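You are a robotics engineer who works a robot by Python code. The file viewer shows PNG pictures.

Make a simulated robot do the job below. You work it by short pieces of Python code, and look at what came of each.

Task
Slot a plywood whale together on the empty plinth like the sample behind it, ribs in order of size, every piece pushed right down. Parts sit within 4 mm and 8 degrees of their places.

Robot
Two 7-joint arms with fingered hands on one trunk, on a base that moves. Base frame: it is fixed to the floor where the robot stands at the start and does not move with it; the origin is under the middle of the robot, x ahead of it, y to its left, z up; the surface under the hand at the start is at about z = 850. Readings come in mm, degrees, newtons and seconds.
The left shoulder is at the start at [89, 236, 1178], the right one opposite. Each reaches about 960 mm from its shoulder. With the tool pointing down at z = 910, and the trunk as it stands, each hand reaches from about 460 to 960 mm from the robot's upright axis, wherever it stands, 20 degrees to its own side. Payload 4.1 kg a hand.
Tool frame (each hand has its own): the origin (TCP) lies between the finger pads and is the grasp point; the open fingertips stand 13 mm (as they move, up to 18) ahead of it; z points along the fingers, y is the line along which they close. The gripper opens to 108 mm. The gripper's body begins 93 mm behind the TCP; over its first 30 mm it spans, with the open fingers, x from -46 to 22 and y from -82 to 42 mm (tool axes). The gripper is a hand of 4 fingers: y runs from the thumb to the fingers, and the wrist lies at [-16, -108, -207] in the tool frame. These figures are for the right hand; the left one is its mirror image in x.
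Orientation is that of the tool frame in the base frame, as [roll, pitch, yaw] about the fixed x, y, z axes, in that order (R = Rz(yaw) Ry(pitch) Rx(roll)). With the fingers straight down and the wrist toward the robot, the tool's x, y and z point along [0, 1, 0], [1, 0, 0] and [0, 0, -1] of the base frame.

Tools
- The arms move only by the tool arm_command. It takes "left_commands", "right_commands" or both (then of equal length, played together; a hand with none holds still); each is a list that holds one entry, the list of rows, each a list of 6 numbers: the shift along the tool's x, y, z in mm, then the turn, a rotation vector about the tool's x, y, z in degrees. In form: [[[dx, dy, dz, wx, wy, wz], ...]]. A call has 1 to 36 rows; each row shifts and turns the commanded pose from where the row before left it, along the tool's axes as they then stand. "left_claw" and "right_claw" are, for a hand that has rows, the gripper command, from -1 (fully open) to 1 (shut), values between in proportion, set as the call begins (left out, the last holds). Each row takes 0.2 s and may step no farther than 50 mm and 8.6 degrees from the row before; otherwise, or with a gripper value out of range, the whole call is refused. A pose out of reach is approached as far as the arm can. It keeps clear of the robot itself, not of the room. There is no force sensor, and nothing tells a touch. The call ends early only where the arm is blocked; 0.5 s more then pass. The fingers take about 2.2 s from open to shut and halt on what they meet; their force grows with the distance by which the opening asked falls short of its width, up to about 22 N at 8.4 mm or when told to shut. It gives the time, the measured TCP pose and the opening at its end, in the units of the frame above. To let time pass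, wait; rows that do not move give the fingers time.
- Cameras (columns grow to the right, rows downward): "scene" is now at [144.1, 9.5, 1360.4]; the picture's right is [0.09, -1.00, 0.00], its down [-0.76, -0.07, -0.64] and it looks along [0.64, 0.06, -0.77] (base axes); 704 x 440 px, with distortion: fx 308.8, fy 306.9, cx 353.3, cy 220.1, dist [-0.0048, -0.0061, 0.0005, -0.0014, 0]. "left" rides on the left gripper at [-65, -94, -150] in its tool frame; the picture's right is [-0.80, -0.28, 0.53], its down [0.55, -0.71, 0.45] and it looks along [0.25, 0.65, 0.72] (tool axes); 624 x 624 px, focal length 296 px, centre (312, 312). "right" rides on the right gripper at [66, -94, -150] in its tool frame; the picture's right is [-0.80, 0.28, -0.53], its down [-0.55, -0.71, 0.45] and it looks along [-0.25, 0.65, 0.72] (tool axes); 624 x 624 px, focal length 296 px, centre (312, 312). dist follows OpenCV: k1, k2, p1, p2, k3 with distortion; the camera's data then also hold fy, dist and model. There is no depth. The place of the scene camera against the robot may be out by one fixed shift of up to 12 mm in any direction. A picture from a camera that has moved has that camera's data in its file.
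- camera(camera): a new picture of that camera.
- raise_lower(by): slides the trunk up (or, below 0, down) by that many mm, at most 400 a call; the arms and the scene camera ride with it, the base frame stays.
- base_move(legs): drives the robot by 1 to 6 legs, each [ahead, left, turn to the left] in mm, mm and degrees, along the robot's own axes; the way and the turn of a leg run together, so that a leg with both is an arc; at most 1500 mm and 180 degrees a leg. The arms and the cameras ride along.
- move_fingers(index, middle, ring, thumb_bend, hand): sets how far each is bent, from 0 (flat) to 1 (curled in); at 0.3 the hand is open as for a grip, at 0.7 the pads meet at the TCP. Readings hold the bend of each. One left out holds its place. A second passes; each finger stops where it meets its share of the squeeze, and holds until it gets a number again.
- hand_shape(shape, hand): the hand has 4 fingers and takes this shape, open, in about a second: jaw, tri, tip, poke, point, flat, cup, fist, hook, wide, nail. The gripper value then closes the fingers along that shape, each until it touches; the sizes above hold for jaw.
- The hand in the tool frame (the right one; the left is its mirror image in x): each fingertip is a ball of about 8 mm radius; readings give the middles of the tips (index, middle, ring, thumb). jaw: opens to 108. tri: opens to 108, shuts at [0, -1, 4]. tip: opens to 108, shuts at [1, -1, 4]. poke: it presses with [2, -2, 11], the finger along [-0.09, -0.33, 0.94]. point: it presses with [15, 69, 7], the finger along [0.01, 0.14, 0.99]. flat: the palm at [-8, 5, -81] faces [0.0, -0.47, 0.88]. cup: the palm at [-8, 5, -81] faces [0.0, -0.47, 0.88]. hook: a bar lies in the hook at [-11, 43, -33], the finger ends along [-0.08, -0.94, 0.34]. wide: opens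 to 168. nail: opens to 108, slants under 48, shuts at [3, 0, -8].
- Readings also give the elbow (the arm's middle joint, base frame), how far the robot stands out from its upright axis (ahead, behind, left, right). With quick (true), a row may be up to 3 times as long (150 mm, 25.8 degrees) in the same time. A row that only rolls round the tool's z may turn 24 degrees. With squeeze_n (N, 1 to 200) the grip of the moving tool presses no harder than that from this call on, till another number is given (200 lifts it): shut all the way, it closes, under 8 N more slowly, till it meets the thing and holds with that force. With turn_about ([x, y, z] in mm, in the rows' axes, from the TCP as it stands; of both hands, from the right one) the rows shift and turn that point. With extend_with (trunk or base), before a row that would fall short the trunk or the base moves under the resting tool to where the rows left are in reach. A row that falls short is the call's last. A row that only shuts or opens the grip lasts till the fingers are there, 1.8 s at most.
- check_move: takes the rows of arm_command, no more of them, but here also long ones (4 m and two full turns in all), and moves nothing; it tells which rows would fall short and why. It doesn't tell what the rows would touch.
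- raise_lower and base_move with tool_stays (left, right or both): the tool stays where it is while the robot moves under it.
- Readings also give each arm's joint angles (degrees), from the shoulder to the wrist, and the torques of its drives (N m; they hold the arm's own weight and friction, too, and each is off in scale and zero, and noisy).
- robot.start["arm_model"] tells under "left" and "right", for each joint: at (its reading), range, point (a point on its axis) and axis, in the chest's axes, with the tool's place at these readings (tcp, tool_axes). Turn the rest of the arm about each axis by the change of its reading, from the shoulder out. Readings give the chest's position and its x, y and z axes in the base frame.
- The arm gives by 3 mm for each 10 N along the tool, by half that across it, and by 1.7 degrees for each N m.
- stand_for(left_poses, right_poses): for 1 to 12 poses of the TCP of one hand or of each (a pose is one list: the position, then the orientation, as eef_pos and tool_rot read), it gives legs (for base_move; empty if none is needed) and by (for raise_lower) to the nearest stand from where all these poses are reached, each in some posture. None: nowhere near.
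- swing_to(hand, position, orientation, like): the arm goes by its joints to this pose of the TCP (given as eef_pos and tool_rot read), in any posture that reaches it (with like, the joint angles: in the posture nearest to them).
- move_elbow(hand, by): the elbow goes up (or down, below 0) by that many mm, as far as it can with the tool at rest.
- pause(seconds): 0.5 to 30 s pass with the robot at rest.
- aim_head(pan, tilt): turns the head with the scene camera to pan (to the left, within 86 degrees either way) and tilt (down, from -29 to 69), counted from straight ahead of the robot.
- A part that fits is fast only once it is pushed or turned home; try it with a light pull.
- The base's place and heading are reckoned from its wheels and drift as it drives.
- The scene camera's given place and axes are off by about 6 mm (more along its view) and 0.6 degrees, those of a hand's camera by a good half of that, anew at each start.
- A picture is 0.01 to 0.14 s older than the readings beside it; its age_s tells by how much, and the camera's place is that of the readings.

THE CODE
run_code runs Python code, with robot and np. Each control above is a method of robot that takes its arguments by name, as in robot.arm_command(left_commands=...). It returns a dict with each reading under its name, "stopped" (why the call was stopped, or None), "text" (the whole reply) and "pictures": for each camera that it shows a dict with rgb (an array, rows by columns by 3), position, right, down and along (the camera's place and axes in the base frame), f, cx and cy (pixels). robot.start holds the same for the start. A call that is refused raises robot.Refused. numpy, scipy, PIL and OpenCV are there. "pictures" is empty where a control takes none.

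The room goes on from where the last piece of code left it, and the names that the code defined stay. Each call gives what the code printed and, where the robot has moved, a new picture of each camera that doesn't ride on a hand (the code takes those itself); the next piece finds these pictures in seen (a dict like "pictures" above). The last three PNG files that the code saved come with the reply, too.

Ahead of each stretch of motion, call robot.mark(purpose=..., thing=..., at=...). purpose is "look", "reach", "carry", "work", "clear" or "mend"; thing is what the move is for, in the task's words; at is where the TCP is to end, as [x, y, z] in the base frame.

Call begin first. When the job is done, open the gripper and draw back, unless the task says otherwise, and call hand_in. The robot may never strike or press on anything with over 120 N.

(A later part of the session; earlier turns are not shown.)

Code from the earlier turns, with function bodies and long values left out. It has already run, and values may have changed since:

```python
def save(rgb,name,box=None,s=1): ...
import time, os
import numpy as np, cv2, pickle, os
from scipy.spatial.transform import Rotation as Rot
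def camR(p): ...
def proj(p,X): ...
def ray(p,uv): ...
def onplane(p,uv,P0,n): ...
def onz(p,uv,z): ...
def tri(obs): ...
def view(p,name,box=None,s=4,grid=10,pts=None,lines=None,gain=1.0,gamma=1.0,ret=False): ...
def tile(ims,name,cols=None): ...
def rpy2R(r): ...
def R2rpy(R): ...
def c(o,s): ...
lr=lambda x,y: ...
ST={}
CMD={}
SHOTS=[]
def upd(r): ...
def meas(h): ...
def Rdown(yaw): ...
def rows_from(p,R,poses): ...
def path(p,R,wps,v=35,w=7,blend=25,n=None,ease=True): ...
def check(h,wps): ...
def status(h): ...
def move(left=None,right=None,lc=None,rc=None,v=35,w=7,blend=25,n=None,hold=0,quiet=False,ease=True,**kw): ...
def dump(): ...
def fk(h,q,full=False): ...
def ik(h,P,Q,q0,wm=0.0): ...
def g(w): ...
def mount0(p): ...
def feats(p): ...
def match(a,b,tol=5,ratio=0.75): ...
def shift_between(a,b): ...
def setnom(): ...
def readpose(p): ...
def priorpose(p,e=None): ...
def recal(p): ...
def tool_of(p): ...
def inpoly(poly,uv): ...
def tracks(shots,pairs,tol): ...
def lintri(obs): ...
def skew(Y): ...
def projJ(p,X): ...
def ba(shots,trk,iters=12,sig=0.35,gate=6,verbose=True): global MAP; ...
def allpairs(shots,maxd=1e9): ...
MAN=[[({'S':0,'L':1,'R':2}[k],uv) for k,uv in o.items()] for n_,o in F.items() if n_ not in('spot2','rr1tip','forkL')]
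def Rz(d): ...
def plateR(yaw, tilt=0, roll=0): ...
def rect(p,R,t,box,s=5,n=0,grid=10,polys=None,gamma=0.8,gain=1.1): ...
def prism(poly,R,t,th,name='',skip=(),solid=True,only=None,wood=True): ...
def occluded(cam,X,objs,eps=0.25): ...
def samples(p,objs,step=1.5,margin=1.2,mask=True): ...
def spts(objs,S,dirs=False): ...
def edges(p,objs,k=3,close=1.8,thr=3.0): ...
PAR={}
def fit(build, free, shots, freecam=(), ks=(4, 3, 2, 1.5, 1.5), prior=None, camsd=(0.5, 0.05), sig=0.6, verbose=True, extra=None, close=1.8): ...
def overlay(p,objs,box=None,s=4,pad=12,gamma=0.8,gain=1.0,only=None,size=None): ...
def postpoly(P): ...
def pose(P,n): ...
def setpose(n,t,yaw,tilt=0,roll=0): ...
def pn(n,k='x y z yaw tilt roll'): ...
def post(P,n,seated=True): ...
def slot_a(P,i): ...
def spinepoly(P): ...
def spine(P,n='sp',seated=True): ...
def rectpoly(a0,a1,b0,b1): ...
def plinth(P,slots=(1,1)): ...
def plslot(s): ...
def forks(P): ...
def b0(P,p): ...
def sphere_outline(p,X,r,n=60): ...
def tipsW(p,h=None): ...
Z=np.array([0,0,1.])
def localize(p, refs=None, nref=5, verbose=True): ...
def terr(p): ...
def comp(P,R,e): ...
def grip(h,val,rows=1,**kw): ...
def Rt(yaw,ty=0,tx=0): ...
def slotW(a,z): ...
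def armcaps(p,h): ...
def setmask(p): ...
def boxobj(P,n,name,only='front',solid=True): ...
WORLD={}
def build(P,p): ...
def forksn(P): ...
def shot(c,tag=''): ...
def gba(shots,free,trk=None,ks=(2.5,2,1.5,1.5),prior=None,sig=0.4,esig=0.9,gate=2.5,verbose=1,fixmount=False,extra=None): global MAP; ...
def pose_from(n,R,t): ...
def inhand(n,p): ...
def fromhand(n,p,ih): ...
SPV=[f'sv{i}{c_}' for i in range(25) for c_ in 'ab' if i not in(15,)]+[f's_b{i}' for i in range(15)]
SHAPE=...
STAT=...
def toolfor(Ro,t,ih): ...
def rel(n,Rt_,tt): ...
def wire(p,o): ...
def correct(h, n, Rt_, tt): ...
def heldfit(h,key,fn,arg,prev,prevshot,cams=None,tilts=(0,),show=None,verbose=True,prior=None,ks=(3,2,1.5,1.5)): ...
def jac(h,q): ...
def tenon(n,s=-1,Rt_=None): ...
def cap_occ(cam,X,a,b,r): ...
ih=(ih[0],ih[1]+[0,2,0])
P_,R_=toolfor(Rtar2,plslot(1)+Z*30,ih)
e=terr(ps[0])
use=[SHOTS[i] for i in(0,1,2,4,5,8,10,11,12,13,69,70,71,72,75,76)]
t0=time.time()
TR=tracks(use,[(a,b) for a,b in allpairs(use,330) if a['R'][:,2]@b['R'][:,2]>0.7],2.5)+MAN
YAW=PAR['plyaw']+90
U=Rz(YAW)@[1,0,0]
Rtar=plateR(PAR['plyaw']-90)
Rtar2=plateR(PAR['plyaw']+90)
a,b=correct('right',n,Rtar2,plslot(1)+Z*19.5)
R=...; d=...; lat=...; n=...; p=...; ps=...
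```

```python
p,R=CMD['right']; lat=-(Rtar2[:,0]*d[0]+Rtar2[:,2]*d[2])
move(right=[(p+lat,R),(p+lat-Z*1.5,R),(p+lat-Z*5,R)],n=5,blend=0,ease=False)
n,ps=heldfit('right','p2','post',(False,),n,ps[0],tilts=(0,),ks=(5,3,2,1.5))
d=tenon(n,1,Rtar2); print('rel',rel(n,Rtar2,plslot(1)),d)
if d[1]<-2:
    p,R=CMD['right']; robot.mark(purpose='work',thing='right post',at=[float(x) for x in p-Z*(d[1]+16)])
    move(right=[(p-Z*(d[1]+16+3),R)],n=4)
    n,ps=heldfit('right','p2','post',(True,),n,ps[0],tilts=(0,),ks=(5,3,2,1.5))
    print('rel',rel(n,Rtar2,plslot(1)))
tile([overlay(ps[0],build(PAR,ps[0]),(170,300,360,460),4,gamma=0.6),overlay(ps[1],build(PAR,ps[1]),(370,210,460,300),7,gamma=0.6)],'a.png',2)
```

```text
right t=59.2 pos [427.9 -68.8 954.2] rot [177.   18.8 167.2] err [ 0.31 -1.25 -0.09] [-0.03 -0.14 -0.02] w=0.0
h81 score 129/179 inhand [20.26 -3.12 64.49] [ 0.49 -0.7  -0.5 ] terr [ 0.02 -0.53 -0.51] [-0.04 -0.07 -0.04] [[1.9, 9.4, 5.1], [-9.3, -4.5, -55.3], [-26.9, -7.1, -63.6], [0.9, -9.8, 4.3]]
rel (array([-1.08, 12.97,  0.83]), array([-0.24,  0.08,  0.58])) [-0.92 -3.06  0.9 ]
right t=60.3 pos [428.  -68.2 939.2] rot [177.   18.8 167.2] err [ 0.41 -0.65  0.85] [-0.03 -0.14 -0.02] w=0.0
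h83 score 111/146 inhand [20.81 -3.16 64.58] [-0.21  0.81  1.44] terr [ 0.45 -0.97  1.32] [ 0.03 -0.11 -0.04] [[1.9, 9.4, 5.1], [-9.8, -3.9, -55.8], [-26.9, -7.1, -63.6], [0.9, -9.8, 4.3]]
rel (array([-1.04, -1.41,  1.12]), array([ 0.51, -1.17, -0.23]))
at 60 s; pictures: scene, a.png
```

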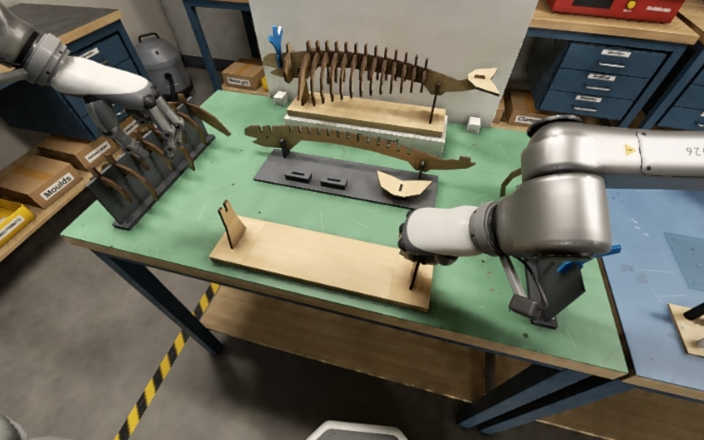

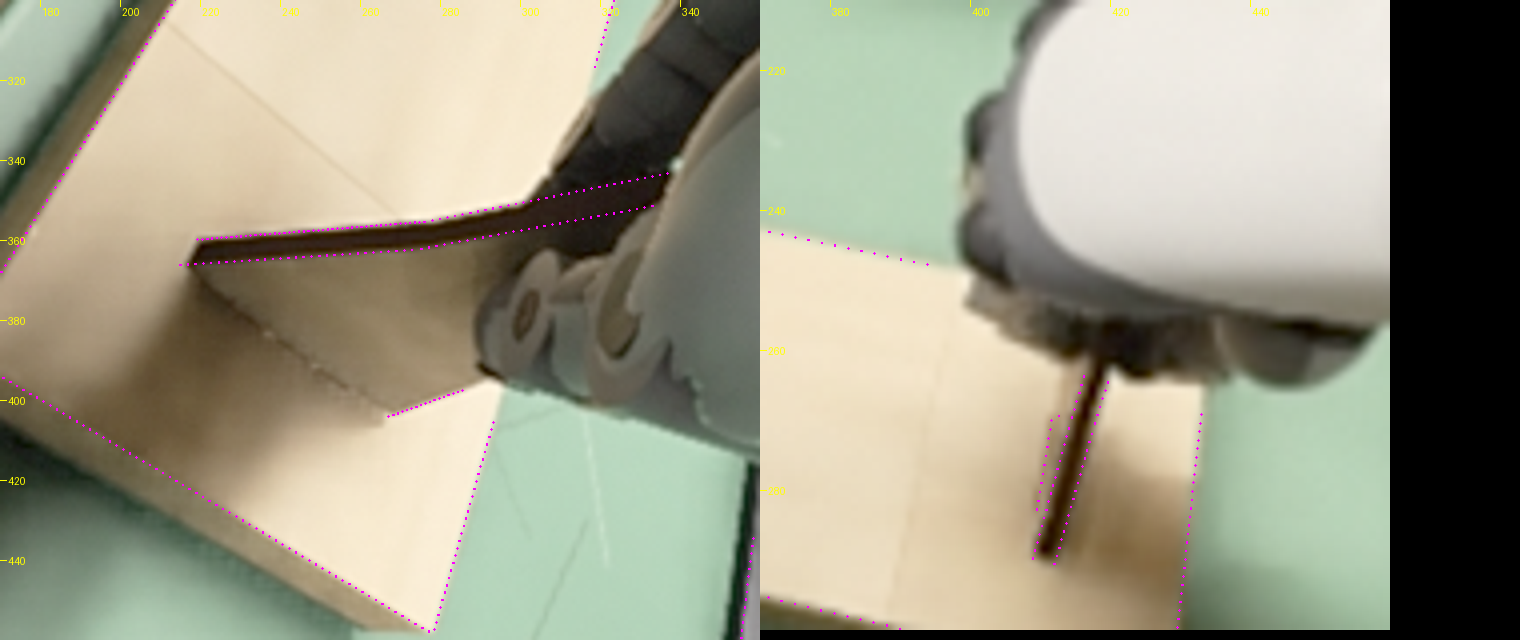

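```python
robot.mark(purpose='clear',thing='right post',at=[float(x) for x in CMD['right'][0]+Z*70])
grip('right',g(20),squeeze_n=200)
PIN={'right':np.array([1.4,0.8,4.]),'left':np.array([-1,-1.5,4.])}
Rs,ts_=pose(PAR,'sp')
tgt_sp=plslot(-1)-Rs[:,0]*PAR['s_p1']+Z*(PAR['po_h']-16-39.5); print(tgt_sp)
def spgrasp(h,a,b,ty,origin): 
    R=Rt(90+YAW,ty); return origin+Rs[:,0]*a+Z*b-R@PIN[h],R
for h,a,b in(('left',-42,72),('right',372,58)):
    for ty in(-25,-15,0,15,25):
        w=[spgrasp(h,a,b,ty,ts_+Z*60),spgrasp(h,a,b,ty,ts_),spgrasp(h,a,b,ty,ts_+Z*105),spgrasp(h,a,b,ty,tgt_sp+Z*47),spgrasp(h,a,b,ty,tgt_sp)]
        if h=='right': w=[(CMD[h][0]+Z*70,CMD[h][1])]+w
        print(h,ty,check(h,w).split('\n')[0][:230])
```

```text
right t=62.0 pos [428.5 -67.8 941.7] rot [176.7  18.9 167. ] err [ 0.91 -0.25  3.35] [ 0.23 -0.3  -0.13] w=20.4 [[-0.1, 18.4, 5.1], [-10.6, -3.6, -51.3], [-28.2, -6.8, -59.9], [-1.9, -18.8, 3.0]] 
[488.7  275.77 915.68]
left -25 every row is in reach
left -15 every row is in reach
left 0 left hand would fall short: row 5, 6 (row 5: joint 4 at its end (1 is at the shoulder); short by 9.0 mm and 0.0 degrees; another posture of the arm reaches the last pose; with extend_with the robot looks for a place from which the
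left 15 left hand would fall short: row 5, 6 (row 5: joint 4, 6 at its end (1 is at the shoulder); short by 26.0 mm and 0.0 degrees; another posture of the arm reaches the last pose; with extend_with the robot looks for a place from which
left 25 left hand would fall short: row 5, 6 (row 5: joint 4, 6 at its end (1 is at the shoulder); short by 37.0 mm and 0.0 degrees; another posture of the arm reaches the last pose; with extend_with the robot looks for a place from which
right -25 every row is in reach
right -15 every row is in reach
right 0 every row is in reach
right 15 every row is in reach
right 25 right hand would fall short: row 7, 8 (row 7: joint 4 at its end (1 is at the shoulder); short by 11.0 mm and 0.0 degrees; the last pose is in reach with the trunk moved by -50.0 mm; with extend_with the robot looks for a place fr
at 62 s; pictures: scene
```

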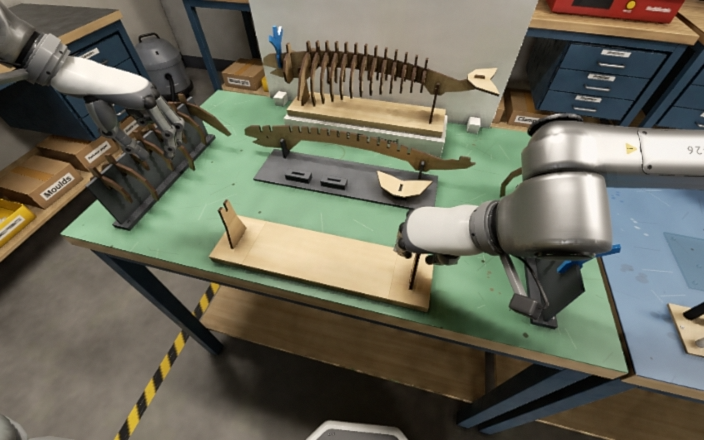

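```python
upd(robot.hand_shape(shape='tip',hand='left'))
GL=lambda o:spgrasp('left',-42,71,-15,o); GR=lambda o:spgrasp('right',372,57,0,o)
robot.mark(purpose='reach',thing='spine',at=[float(x) for x in GR(ts_)[0]])
p,R=CMD['right']
PAR.update({'q2'+k[len(n):]:PAR[k] for k in pn(n)}); WORLD['p2']=('post',('q2',True)); PAR['q2z']=PAR['q1z']
move(right=[(p+Z*65,R),(p+Z*75+U*60,Rt(150,-14))],left=[(np.array([580,360,1050.]),Rt(45,-5))],lc=g(22),v=35,blend=20)
Rc=shot('right','after post2'); Lc=shot('left','after post2'); Sc=shot('scene','after post2')
move(right=[GR(ts_+Z*40)],left=[GL(ts_+Z*40)],v=35)
Rd=shot('right','over spine'); Ld=shot('left','over spine'); Sd=shot('scene','over spine')
gba([Rc,Lc,Sc,Rd,Ld,Sd],pn('q2'),ks=(3,2,1.5),fixmount=True,verbose=2)
print(rel('q2',Rtar2,plslot(1)),terr(Rd),terr(Ld),ST['left_fingertips'])
tile([overlay(Ld,build(PAR,Ld),(0,0,624,624),1.5),overlay(Rd,build(PAR,Rd),(0,0,624,624),1.5)],'a.png')
```

```text
left t=65.4 pos [ 580.   358.1 1050. ] rot [-179.9    4.9   45. ] err [ 0.  -1.9  0. ] [ 0.14 -0.   -0.01] w=21.0
right t=65.4 pos [ 488.1  -78.9 1010.9] rot [179.9  14.1 149.9] err [ 1.36 -1.3  -2.45] [ 0.03 -0.14 -0.08] w=19.5
left t=68.3 pos [787.5 290.5 973.1] rot [179.9  15.1  80.2] err [-0.1   0.07  1.07] [-0.11 -0.08 -0.13] w=21.9
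right t=68.3 pos [ 716.1 -123.3  958.5] rot [-179.9    0.6   80.3] err [ 0.55 -2.59  0.07] [-0.57  0.2  -0.06] w=19.5
q2x=430.62(0.24) q2y=-67.60(0.22) q2z=872.88(0.50) q2yaw=-9.82(0.30) q2tilt=-0.02(0.16) q2roll=0.14(0.15)
85 right 1 0.00 (1037, 0.14) [ 0.01  0.73 -0.42] [-0.04 -0.   -0.06]
86 left 1 0.00 (1131, 0.12) [-0.36  0.01 -0.18] [-0.02  0.05 -0.  ]
87 scene 1 0.00 (663, 0.1) [ 0.06  0.12 -0.08] [ 0.    0.   -0.01]
88 right 1 0.00 (885, 0.2) [-0.41  0.9  -1.41] [-0.   -0.03  0.01]
89 left 1 0.00 (850, 0.2) [-0.44 -0.77 -1.75] [-0.   -0.07  0.02]
90 scene 1 0.00 (727, 0.1) [ 0.26  0.08 -0.21] [-0.01 -0.   -0.  ]
(array([ 0.25, -0.28, -0.  ]), array([-0.02, -0.18,  0.14])) (array([ 0.85, -2.13, -1.67]), array([-0.46,  0.12, -0.06])) (array([-0.88, -0.4 , -0.34]), array([-0.1 , -0.13, -0.08])) [[-0.2, 18.7, 3.8], [8.2, -4.0, -51.2], [27.2, -7.8, -58.2], [1.5, -19.4, 3.5]]
at 68 s; pictures: scene, a.png
```

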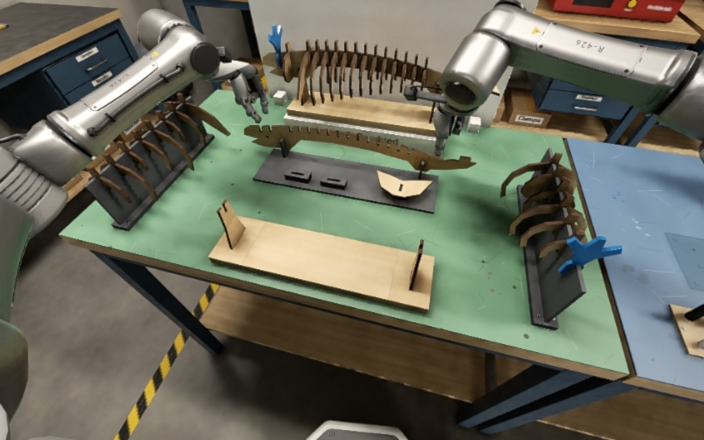

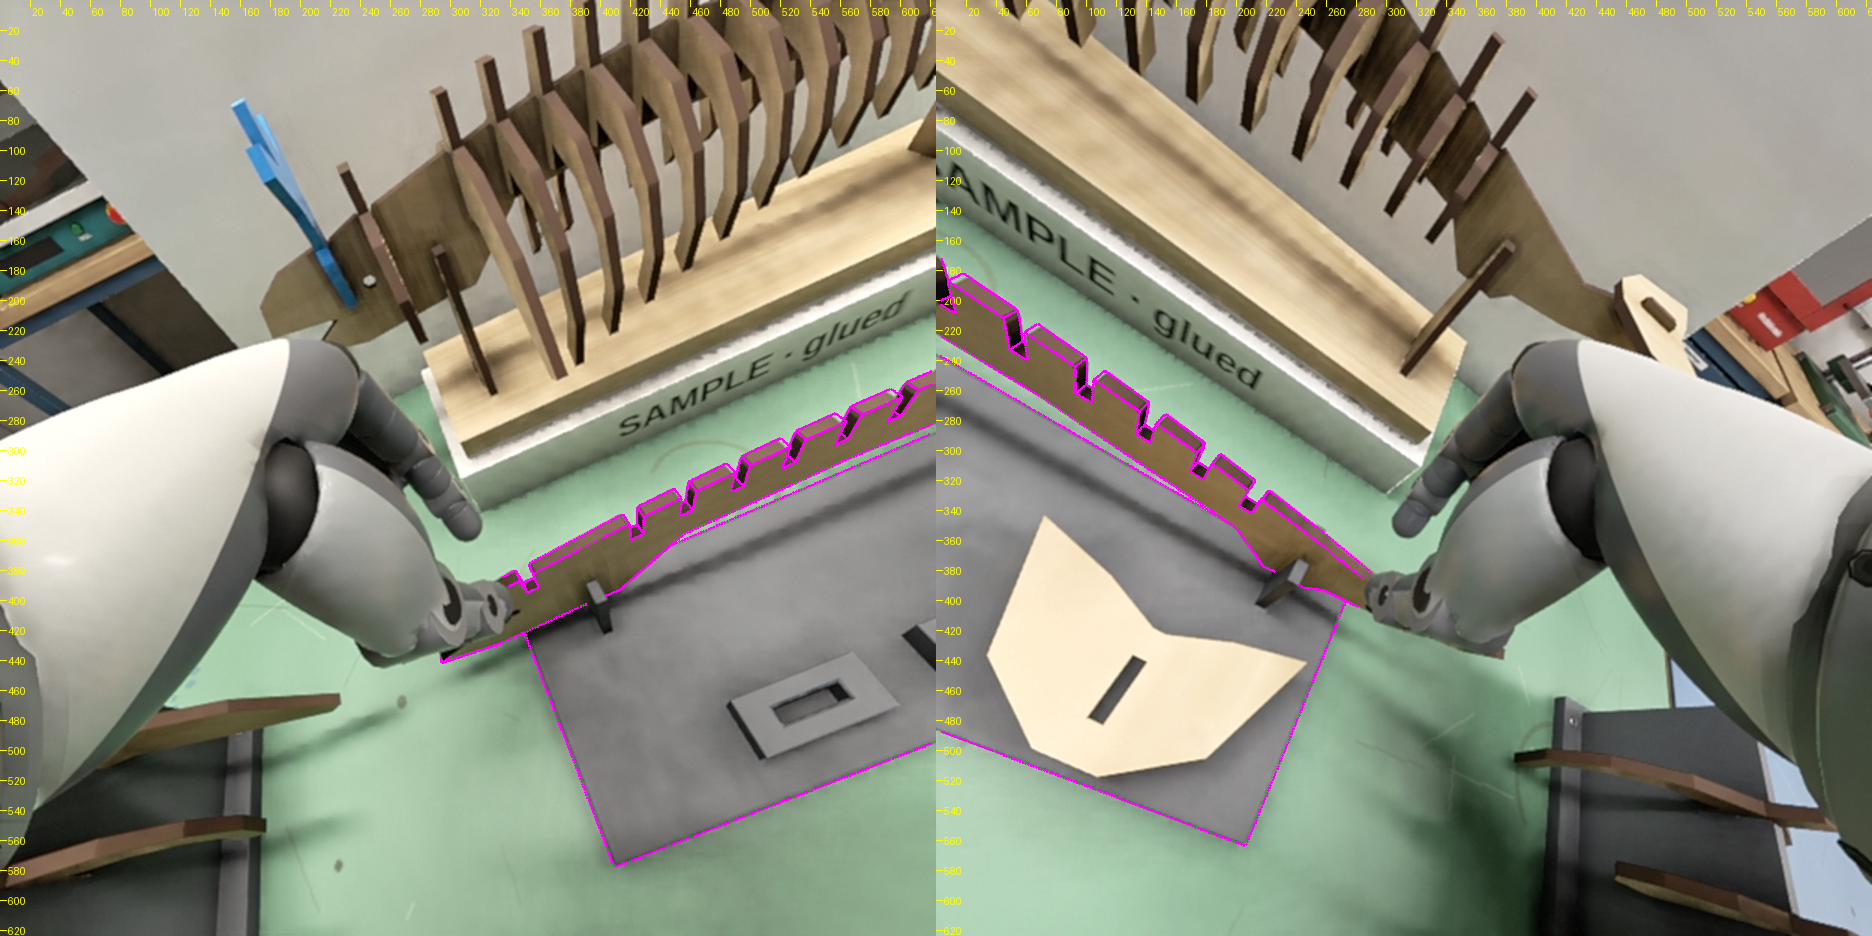

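```python
use=[SHOTS[i] for i in(0,1,2,4,5,8,10,11,12,13,69,70,71,72,75,76,85,86,87,88,89,90)]
t0=time.time(); TR=tracks(use,[(a,b) for a,b in allpairs(use,300) if a['R'][:,2]@b['R'][:,2]>0.7],2.5)+MAN
gba(use,STAT+SHAPE+SPV+pn('h10')+pn('h12')+pn('q1')+pn('q2')+pn('h75'),TR,verbose=1,prior={'po_td':(16,0.2)}); print(time.time()-t0)
YAW=PAR['plyaw']+90; U=Rz(YAW)@[1,0,0]; Vv=Rz(YAW)@[0,1,0]; Rtar=plateR(PAR['plyaw']-90); Rtar2=plateR(PAR['plyaw']+90)
Rs,ts_=pose(PAR,'sp'); print(terr(Rd),terr(Ld))
move(right=[comp(*GR(ts_),terr(Rd))],left=[comp(*GL(ts_),terr(Ld))],v=20,lc=g(16),rc=g(16))
Re=shot('right','at spine'); Le=shot('left','at spine'); gba([Re,Le],[],ks=(3,2,1.5),fixmount=True,verbose=0)
print(tool_of(Re)[0]-GR(ts_)[0],tool_of(Le)[0]-GL(ts_)[0])
r=upd(robot.arm_command(left_commands=[[[0.]*6]],right_commands=[[[0.]*6]],left_claw=1,right_claw=1,squeeze_n=2.2)); print(ST['time'],ST['left_fingertips'],ST['right_fingertips'])
Rf=shot('right','spine gripped'); Lf=shot('left','spine gripped'); gba([Rf,Lf],[],ks=(3,2,1.5),fixmount=True,verbose=0)
tile([overlay(Lf,build(PAR,Lf),(260,290,460,460),4.5),overlay(Rf,build(PAR,Rf),(164,290,364,460),4.5)],'a.png')
```

```text
points 2759
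left [-1.5  -0.43  2.98] [-0.19 -0.03 -0.24] sd [0.49 0.46 0.68] [0.04 0.04 0.04] [ 0.17 -0.08  0.05]
right [ 0.98  0.52 -2.61] [-0.18 -0.34  0.07] sd [0.61 0.41 0.65] [0.05 0.04 0.04] [-0.01  0.01 -0.06]
scene [-4.56 -4.64 -9.73] [0.05 0.03 0.33] sd [0.75 0.76 1.61] [0.11 0.07 0.05] [-0.33  0.05 -0.4 ]
p1x=689.40(0.39) p1y=197.05(0.30) p1z=876.42(0.83) p1yaw=-99.64(0.42) p1tilt=0.17(0.16) p2x=674.37(0.32) p2y=108.23(0.28) p2z=876.33(0.78) p2yaw=-99.83(0.17) p2tilt=0.14(0.09) plx=459.67(0.32) ply=104.69(0.30) plz=872.65(0.76) plyaw=-99.65(0.05) spx=779.05(0.37) spy=247.43(0.32) spz=856.92(0.78) spyaw=-99.64(0.05) sptilt=0.01(0.09) trx=705.60(0.32) try=82.60(0.30) trz=858.21(0.76) tryaw=-99.67(0.05) pl_l=210.45(0.17) pl_w=55.28(0.05) pl_s=175.17(0.15) pl_sw=3.16(0.06) pl_sl=15.55(0.15) th=5.56(0.03) po_w0=27.80(0.09) po_w1=16.92(0.09) po_h1=51.95(0.69) po_w2=13.95(0.05) po_h=98.15(0.39) po_sm=3.65(0.11) po_sb=3.01(0.08) po_sd=16.08(0.16) po_tw=15.10(0.38) po_tt=0.52(0.71) po_td=16.02(0.17) s_a0=-56.59(0.13) s_a1=-28.49(0.11) s_pitch=24.04(0.02) s_m=3.46(0.05) s_w=3.11(0.03) s_d=15.91(0.06) tr_l=220.43(0.19) tr_w=62.48(0.06) h10x=588.90(0.43) h10y=244.63(0.31) h10z=940.52(0.92) h10yaw=-139.40(0.33) h10tilt=-1.63(0.19) h10roll=-1.54(0.15) h12x=487.45(0.35) h12y=281.26(0.39) h12z=896.16(0.84) h12yaw=170.17(0.33) h12tilt=-4.31(0.21) h12roll=0.07(0.15) q1x=488.93(0.36) q1y=277.38(0.41) q1z=873.15(0.80) q1yaw=170.53(0.40) q1tilt=-0.01(0.18) q1roll=0.09(0.12) q2x=430.57(0.44) q2y=-67.97(0.41) q2z=872.21(0.91) q2yaw=-9.82(0.31) q2tilt=-0.02(0.16) q2roll=0.19(0.16) h75x=430.19(0.51) h75y=-69.52(0.41) h75z=900.37(0.90) h75yaw=-7.29(0.31) h75tilt=-2.06(0.26) h75roll=-1.01(0.29)
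23.481809377670288
(array([ 0.9 , -2.71, -1.29]), array([-0.4 ,  0.13, -0.1 ])) (array([-0.74,  0.03,  0.22]), array([-0.15, -0.1 , -0.04]))
left t=69.7 pos [789.2 290.  929.8] rot [179.8  15.   80.2] err [ 0.56 -0.53 -1.5 ] [-0.19 -0.29 -0.14] w=15.6
right t=69.7 pos [ 716.  -123.   919.4] rot [179.6  -0.2  80.2] err [ 1.18 -5.14  0.19] [-0.27 -0.3  -0.25] w=14.7
[ 1.47 -1.39  1.36] [ 1.3  -1.47 -0.97]
71.7 [[-1.9, 6.9, 4.6], [9.2, -3.6, -55.4], [26.6, -7.0, -62.9], [-1.2, -11.3, 3.4]] [[0.8, 8.7, 4.3], [-9.9, -4.5, -55.4], [-26.8, -6.8, -63.8], [0.7, -9.8, 3.4]]
at 72 s; pictures: scene, a.png
```

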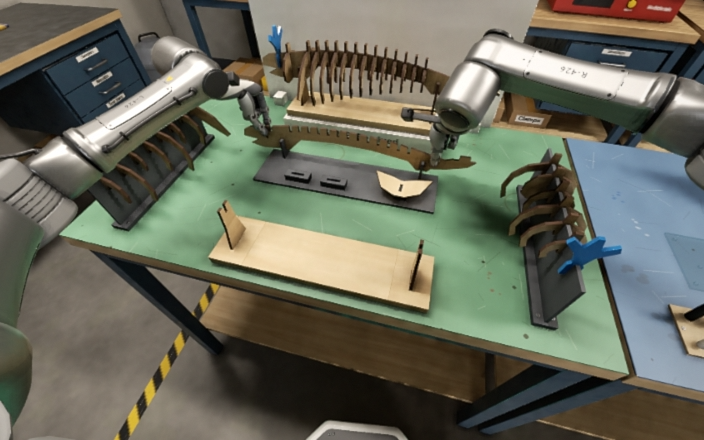

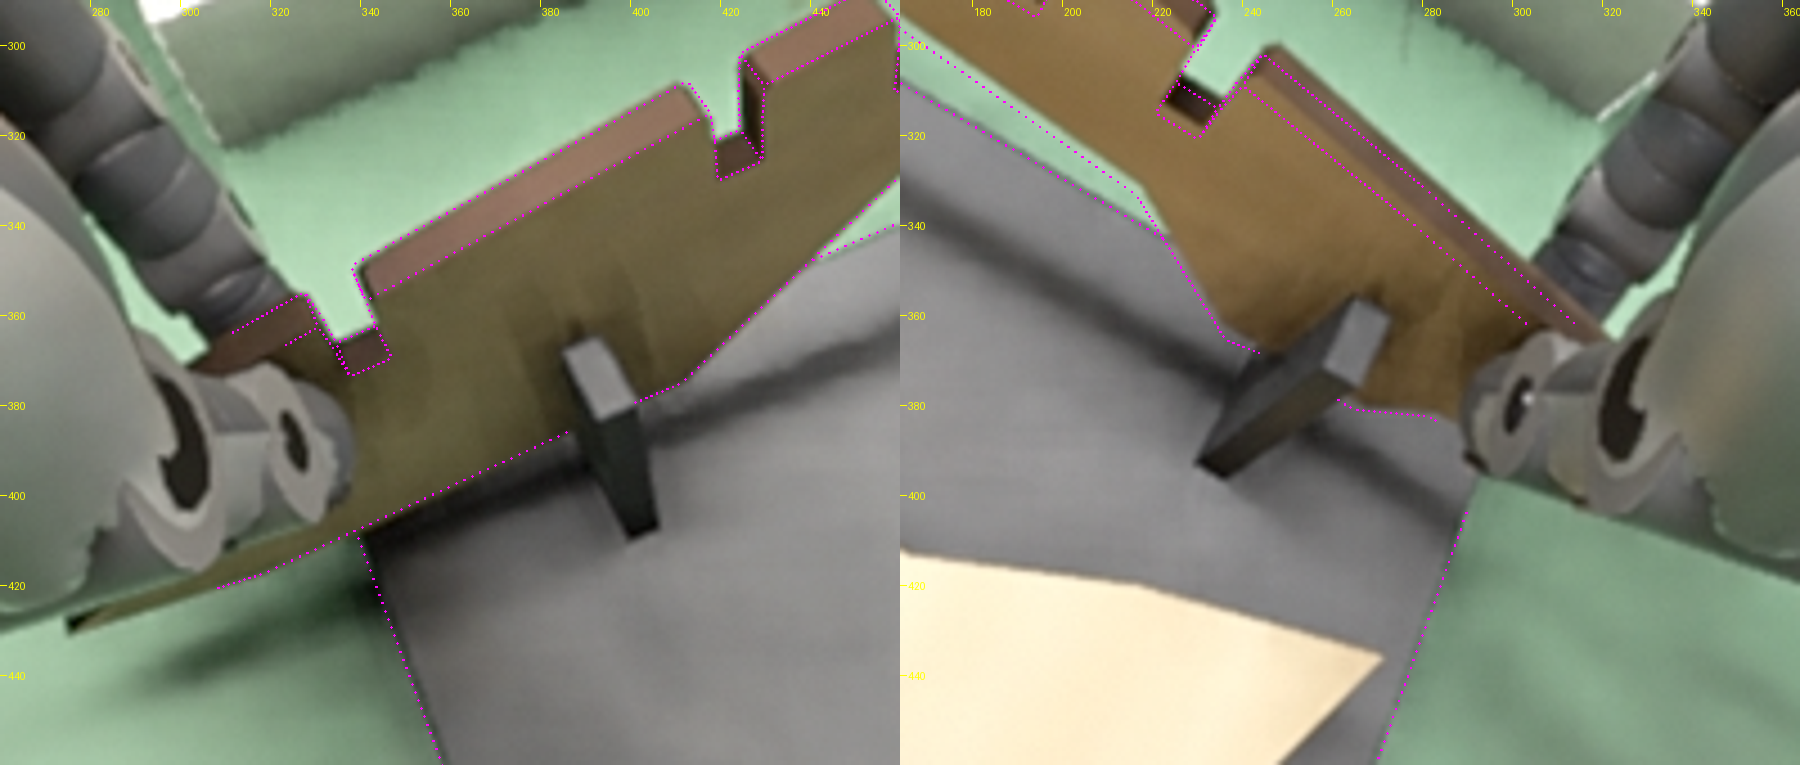

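```python
tgt_sp=plslot(-1)-Rs[:,0]*PAR['s_p1']+Z*(PAR['po_h']-16-39.5)
robot.mark(purpose='carry',thing='spine',at=[float(x) for x in GR(tgt_sp)[0]])
def both(dl,dr=None,**kw):
    dr=dl if dr is None else dr
    return move(left=[(CMD['left'][0]+d,CMD['left'][1]) for d in dl],right=[(CMD['right'][0]+d,CMD['right'][1]) for d in dr],**kw)
PAR.update({'g3'+k[2:]:PAR[k] for k in pn('sp')}); del WORLD['spine']
both([Z*50],v=18)
def spinefit(prev,prevshot,seated=False,ks=(5,3,2,1.5,1.5),extra_free=()):
    ps=[shot(c_,'spine') for c_ in('left','right','scene')]; n='h%d'%ps[0]['id']
    gba(ps,[],ks=(3,2,1.5),fixmount=True,verbose=0)
    Ro,t=pose(PAR,prev); d=(tool_of(ps[0])[0]-tool_of(prevshot[0])[0]+tool_of(ps[1])[0]-tool_of(prevshot[1])[0])/2
    pose_from(n,Ro,t+d)
    for p in ps: p['world']['spine']=('spine',(n,seated))
    gba(ps,pn(n)+list(extra_free),ks=ks,fixmount=True,verbose=2)
    R,t=pose(PAR,n); print('in hands',[R.T@(tool_of(p)[0]-t) for p in ps[:2]])
    return n,ps
n,ps=spinefit('g3',[Lf,Rf])
tile([overlay(ps[0],build(PAR,ps[0]),(260,290,460,460),4.5),overlay(ps[1],build(PAR,ps[1]),(164,290,364,460),4.5)],'a.png')
Rh,th_=pose(PAR,n)
tile([rect(ps[i],Rh,th_,(a-30,10,a+30,60),7,n=2.75,polys=[spinepoly(PAR)]) for i,a in((0,-1.5),(2,-1.5),(1,348.5),(2,348.5))],'b.png')
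```

```text
left t=73.0 pos [789.2 291.  978.4] rot [179.8  15.   80.3] err [ 0.56  0.47 -2.9 ] [-0.18 -0.29 -0.04] w=0.8
right t=73.0 pos [ 716.5 -121.5  972.1] rot [179.6  -0.2  80.2] err [ 1.68 -3.64  2.89] [-0.27 -0.3  -0.25] w=2.2
h95x=777.99(0.12) h95y=248.09(0.14) h95z=906.11(0.25) h95yaw=-99.74(0.03) h95tilt=-1.79(0.08) h95roll=0.43(0.05)
95 left 1 0.00 (966, 0.17) [ 0.96 -0.7  -0.23] [ 0.    0.01 -0.01]
96 right 1 0.00 (1093, 0.17) [ 0.14  0.5  -0.86] [-0.04 -0.02  0.04]
97 scene 1 0.00 (752, 0.11) [ 0.02 -0.   -0.08] [-0.    0.01  0.01]
in hands [array([-43.11,  73.92,  -2.08]), array([374.18,  61.73,  -0.38])]
at 73 s; pictures: scene, a.png, b.png
```

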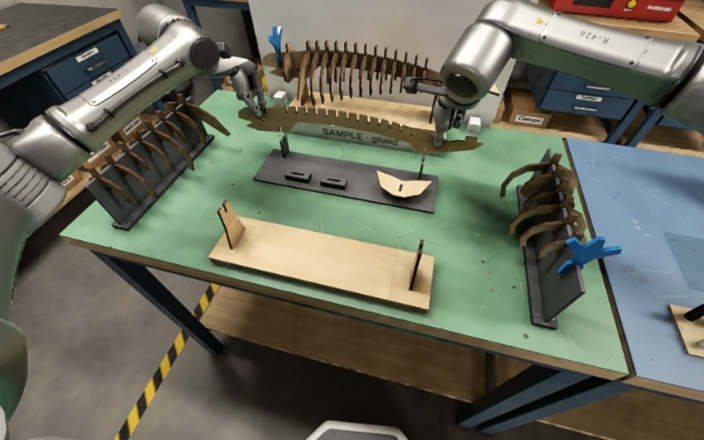

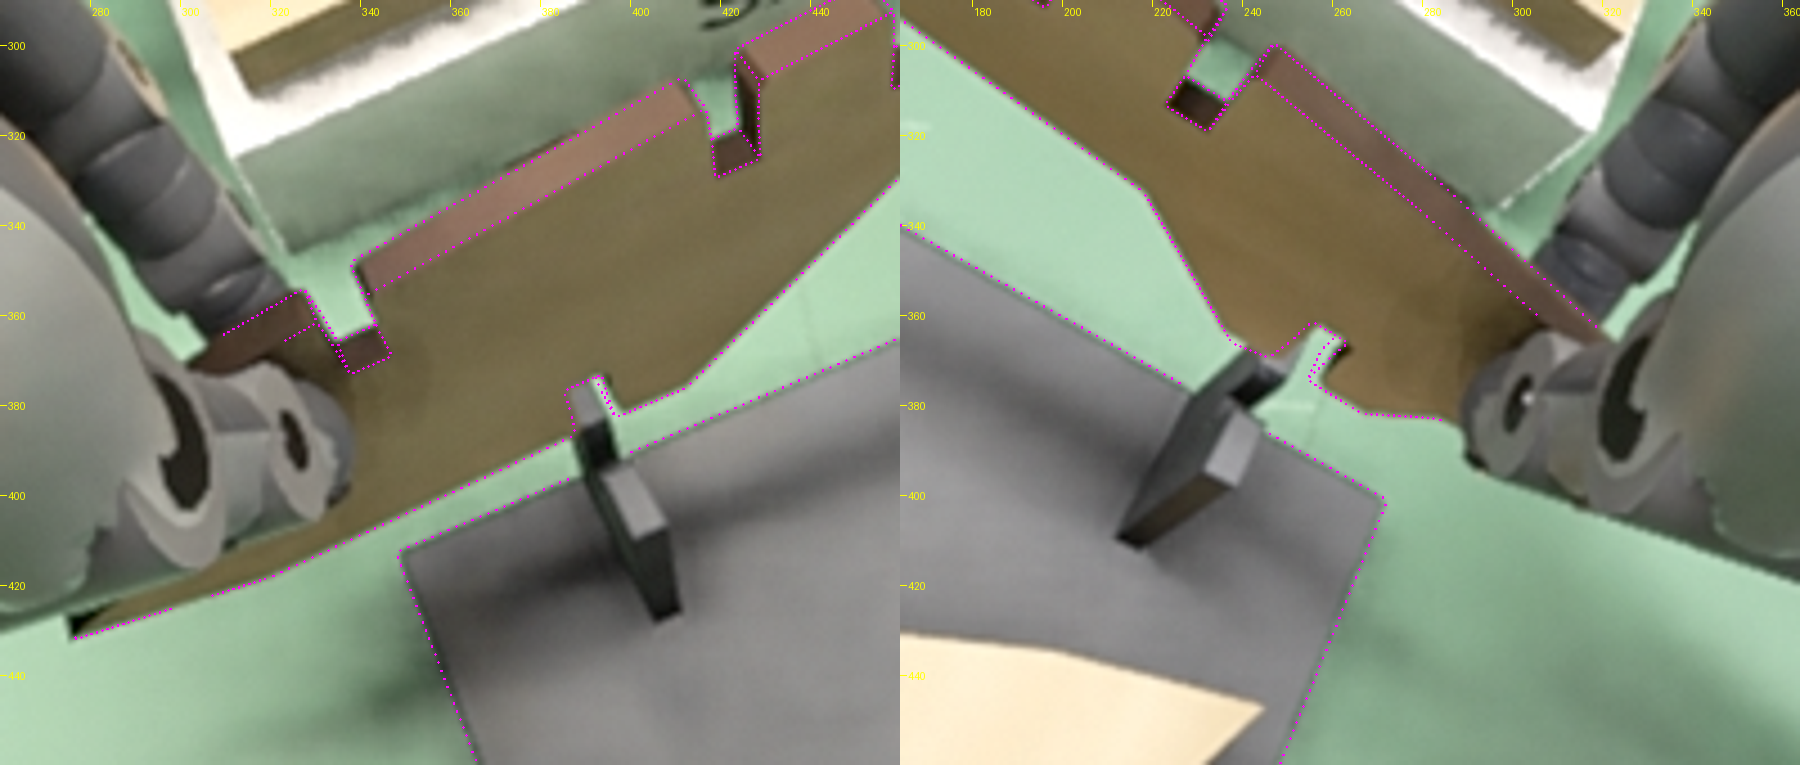

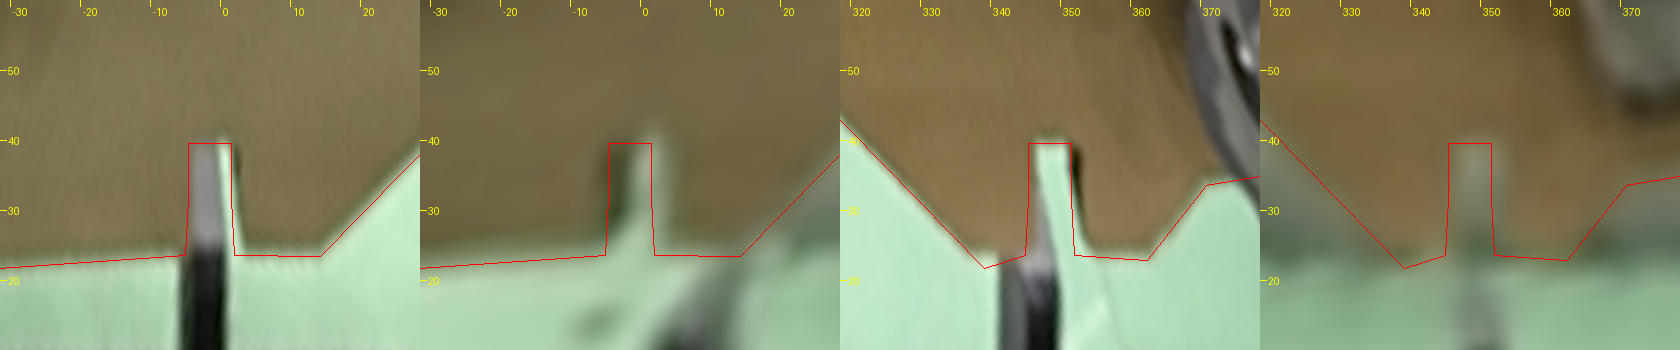

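```python
PAR.update(s_p1=-1.0,s_p2=349.5,sv16a=337,sv16b=24,s_pb=24)
gba(ps,pn(n)+['s_p1','s_p2','s_pb','sv16a','sv16b','sv14a','sv14b','sv21a','sv21b'],ks=(1.5,1.5,1.5),fixmount=True)
Rsp=plateR(PAR['plyaw'])
def postslot(q):
    R,t=pose(PAR,q); return t+R[:,1]*(PAR['po_h']-16)
def sprel(n):
    R,t=pose(PAR,n); o=[]
    for q,a in(('q1',PAR['s_p1']),('q2',PAR['s_p2'])):
        m=t+R[:,0]*a+R[:,1]*PAR['s_pb']; o.append(Rsp.T@(m-postslot(q)))
    return np.array(o)   # mouth of the spine's slots relative to the floor of the posts' slots: (along, up, across); seated: up=-16
print(sprel(n),np.linalg.norm(postslot('q1')-postslot('q2')))
def spcorrect(n,up,untilt=True):
    d=sprel(n); al=d[:,0].mean(); R,t=pose(PAR,n); out={}
    piv=t+R[:,1]*PAR['s_pb']
    D=Rot.from_rotvec(-Rsp[:,0]*PAR[n+'tilt']*untilt,degrees=True).as_matrix()
    for h,a in(('left',-43),('right',374)):
        f=(a-PAR['s_p1'])/(PAR['s_p2']-PAR['s_p1']); e=d[0]*(1-f)+d[1]*f
        p,Rr=CMD[h]; pv=piv+R[:,0]*a
        out[h]=(pv+D@(p-pv)+Rsp@np.array([-al,up-e[1],-e[2]]),D@Rr)
    return out
T_=spcorrect(n,26)
move(**{h:[(np.r_[CMD[h][0][:2],T_[h][0][2]+8],CMD[h][1]),(T_[h][0]+Z*12,T_[h][1]),T_[h]] for h in T_},v=25,blend=15)
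n,ps=spinefit(n,ps,extra_free=pn('q1','x y tilt')+pn('q2','x y tilt')); print(sprel(n))
tile([overlay(ps[0],build(PAR,ps[0]),(280,290,480,460),4.5),overlay(ps[1],build(PAR,ps[1]),(144,290,344,460),4.5)],'a.png')
```

```text
h95x=777.92(0.13) h95y=248.07(0.14) h95z=906.06(0.25) h95yaw=-99.74(0.03) h95tilt=-1.84(0.09) h95roll=0.44(0.06) s_p1=-0.59(0.32) s_p2=349.92(0.26) s_pb=23.86(0.35)
[[ -20.31  -25.4  -290.45]
 [ -20.03  -21.76 -289.95]] 350.2182835999891
left t=76.8 pos [ 496.3  319.4 1032.7] rot [178.3  15.   80. ] err [-0.92 -0.21 -0.49] [-0.12  0.09  0.05] w=0.8
right t=76.8 pos [ 422.5  -90.  1016.4] rot [178.3   0.   80. ] err [-1.97 -1.04 -0.26] [-0.37  0.27 -0.46] w=3.5
h98x=486.30(0.14) h98y=277.73(0.16) h98z=958.76(0.26) h98yaw=-100.30(0.04) h98tilt=-1.28(0.08) h98roll=-0.41(0.07) q1x=489.05(0.27) q1y=277.43(0.22) q1tilt=0.05(0.17) q2x=430.29(0.37) q2y=-68.10(0.29) q2tilt=-0.11(0.17)
98 left 1 0.00 (1288, 0.16) [ 0.4  -0.52  0.55] [-0.03  0.04 -0.  ]
99 right 1 0.00 (1330, 0.33) [-1.2   0.07 -0.34] [-0.   -0.2   0.11]
100 scene 1 0.00 (813, 0.11) [0.24 0.01 0.58] [ 0.01  0.03 -0.02]
in hands [array([-42.94,  74.63,  -1.63]), array([372.84,  60.92,  -1.64])]
[[-0.17 27.32  2.36]
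 [-0.09 25.74  5.96]]
at 77 s; pictures: scene, a.png
```

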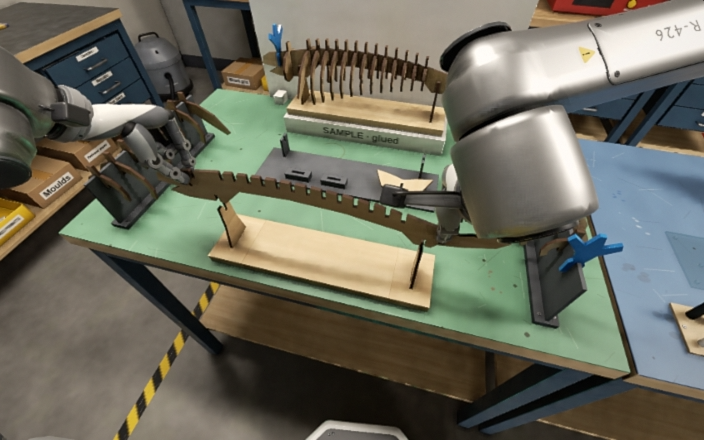

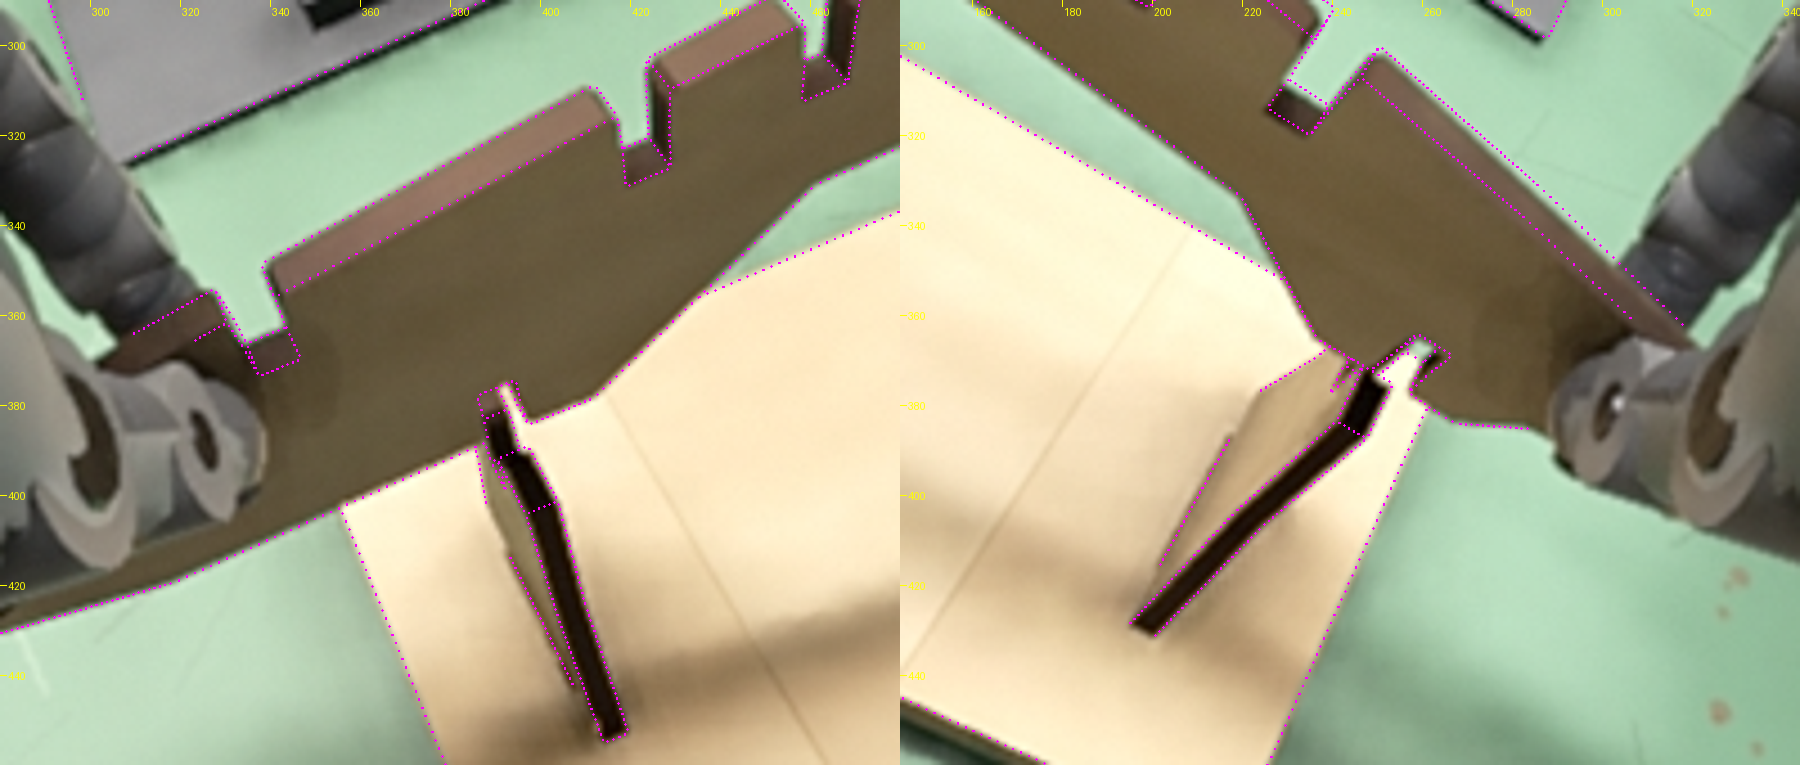

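```python
n,ps=spinefit(n,ps,ks=(4,4,3,3,2,2,1.5,1.5),extra_free=pn('q1','x y tilt')+pn('q2','x y tilt')); print(sprel(n))
def resid(p,k=2.5):
    objs=build(PAR,p); S,uv,N,w=edges(p,objs,k); r=((proj(p,spts(objs,S))-uv)*N).sum(1)
    return {objs[i]['name']:(int((S[:,0]==i).sum()),round(float(np.median(np.abs(r[S[:,0]==i]))),2)) for i in range(len(objs)) if (S[:,0]==i).any()}
for p in ps: print(resid(p))
overlay(ps[1],build(PAR,ps[1]),(0,100,400,500),4).save('a.png')
```

```text
h101x=486.29(0.13) h101y=278.05(0.14) h101z=958.73(0.24) h101yaw=-100.18(0.03) h101tilt=-1.16(0.07) h101roll=-0.60(0.05) q1x=489.05(0.26) q1y=277.44(0.22) q1tilt=0.08(0.17) q2x=430.62(0.39) q2y=-68.27(0.30) q2tilt=-0.15(0.17)
101 left 1 0.00 (1291, 0.15) [ 0.21 -0.42  0.18] [-0.05  0.    0.01]
102 right 1 0.00 (1485, 0.18) [-0.8   0.05  0.41] [ 0.02 -0.1   0.09]
103 scene 1 0.00 (816, 0.09) [0.01 0.07 0.24] [ 0.    0.01 -0.02]
in hands [array([-42.91,  74.23,  -1.86]), array([372.92,  62.72,  -1.14])]
[[-0.36 27.28  2.46]
 [-0.4  24.57  5.72]]
{'plinth': (225, 0.08), 'slot-1': (20, 0.81), 'tray': (276, 0.15), 'q1': (97, 0.24), 'h101': (686, 0.18)}
{'plinth': (251, 0.1), 'slot1': (20, 0.95), 'tray': (303, 0.17), 'q2': (109, 0.29), 'h101': (823, 0.24)}
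{'plinth': (227, 0.07), 'slot-1': (7, 0.41), 'slot1': (2, 0.65), 'tray': (78, 0.08), 'q1': (74, 0.1), 'q2': (48, 0.22), 'h101': (397, 0.11)}
at 77 s; pictures: a.png
```

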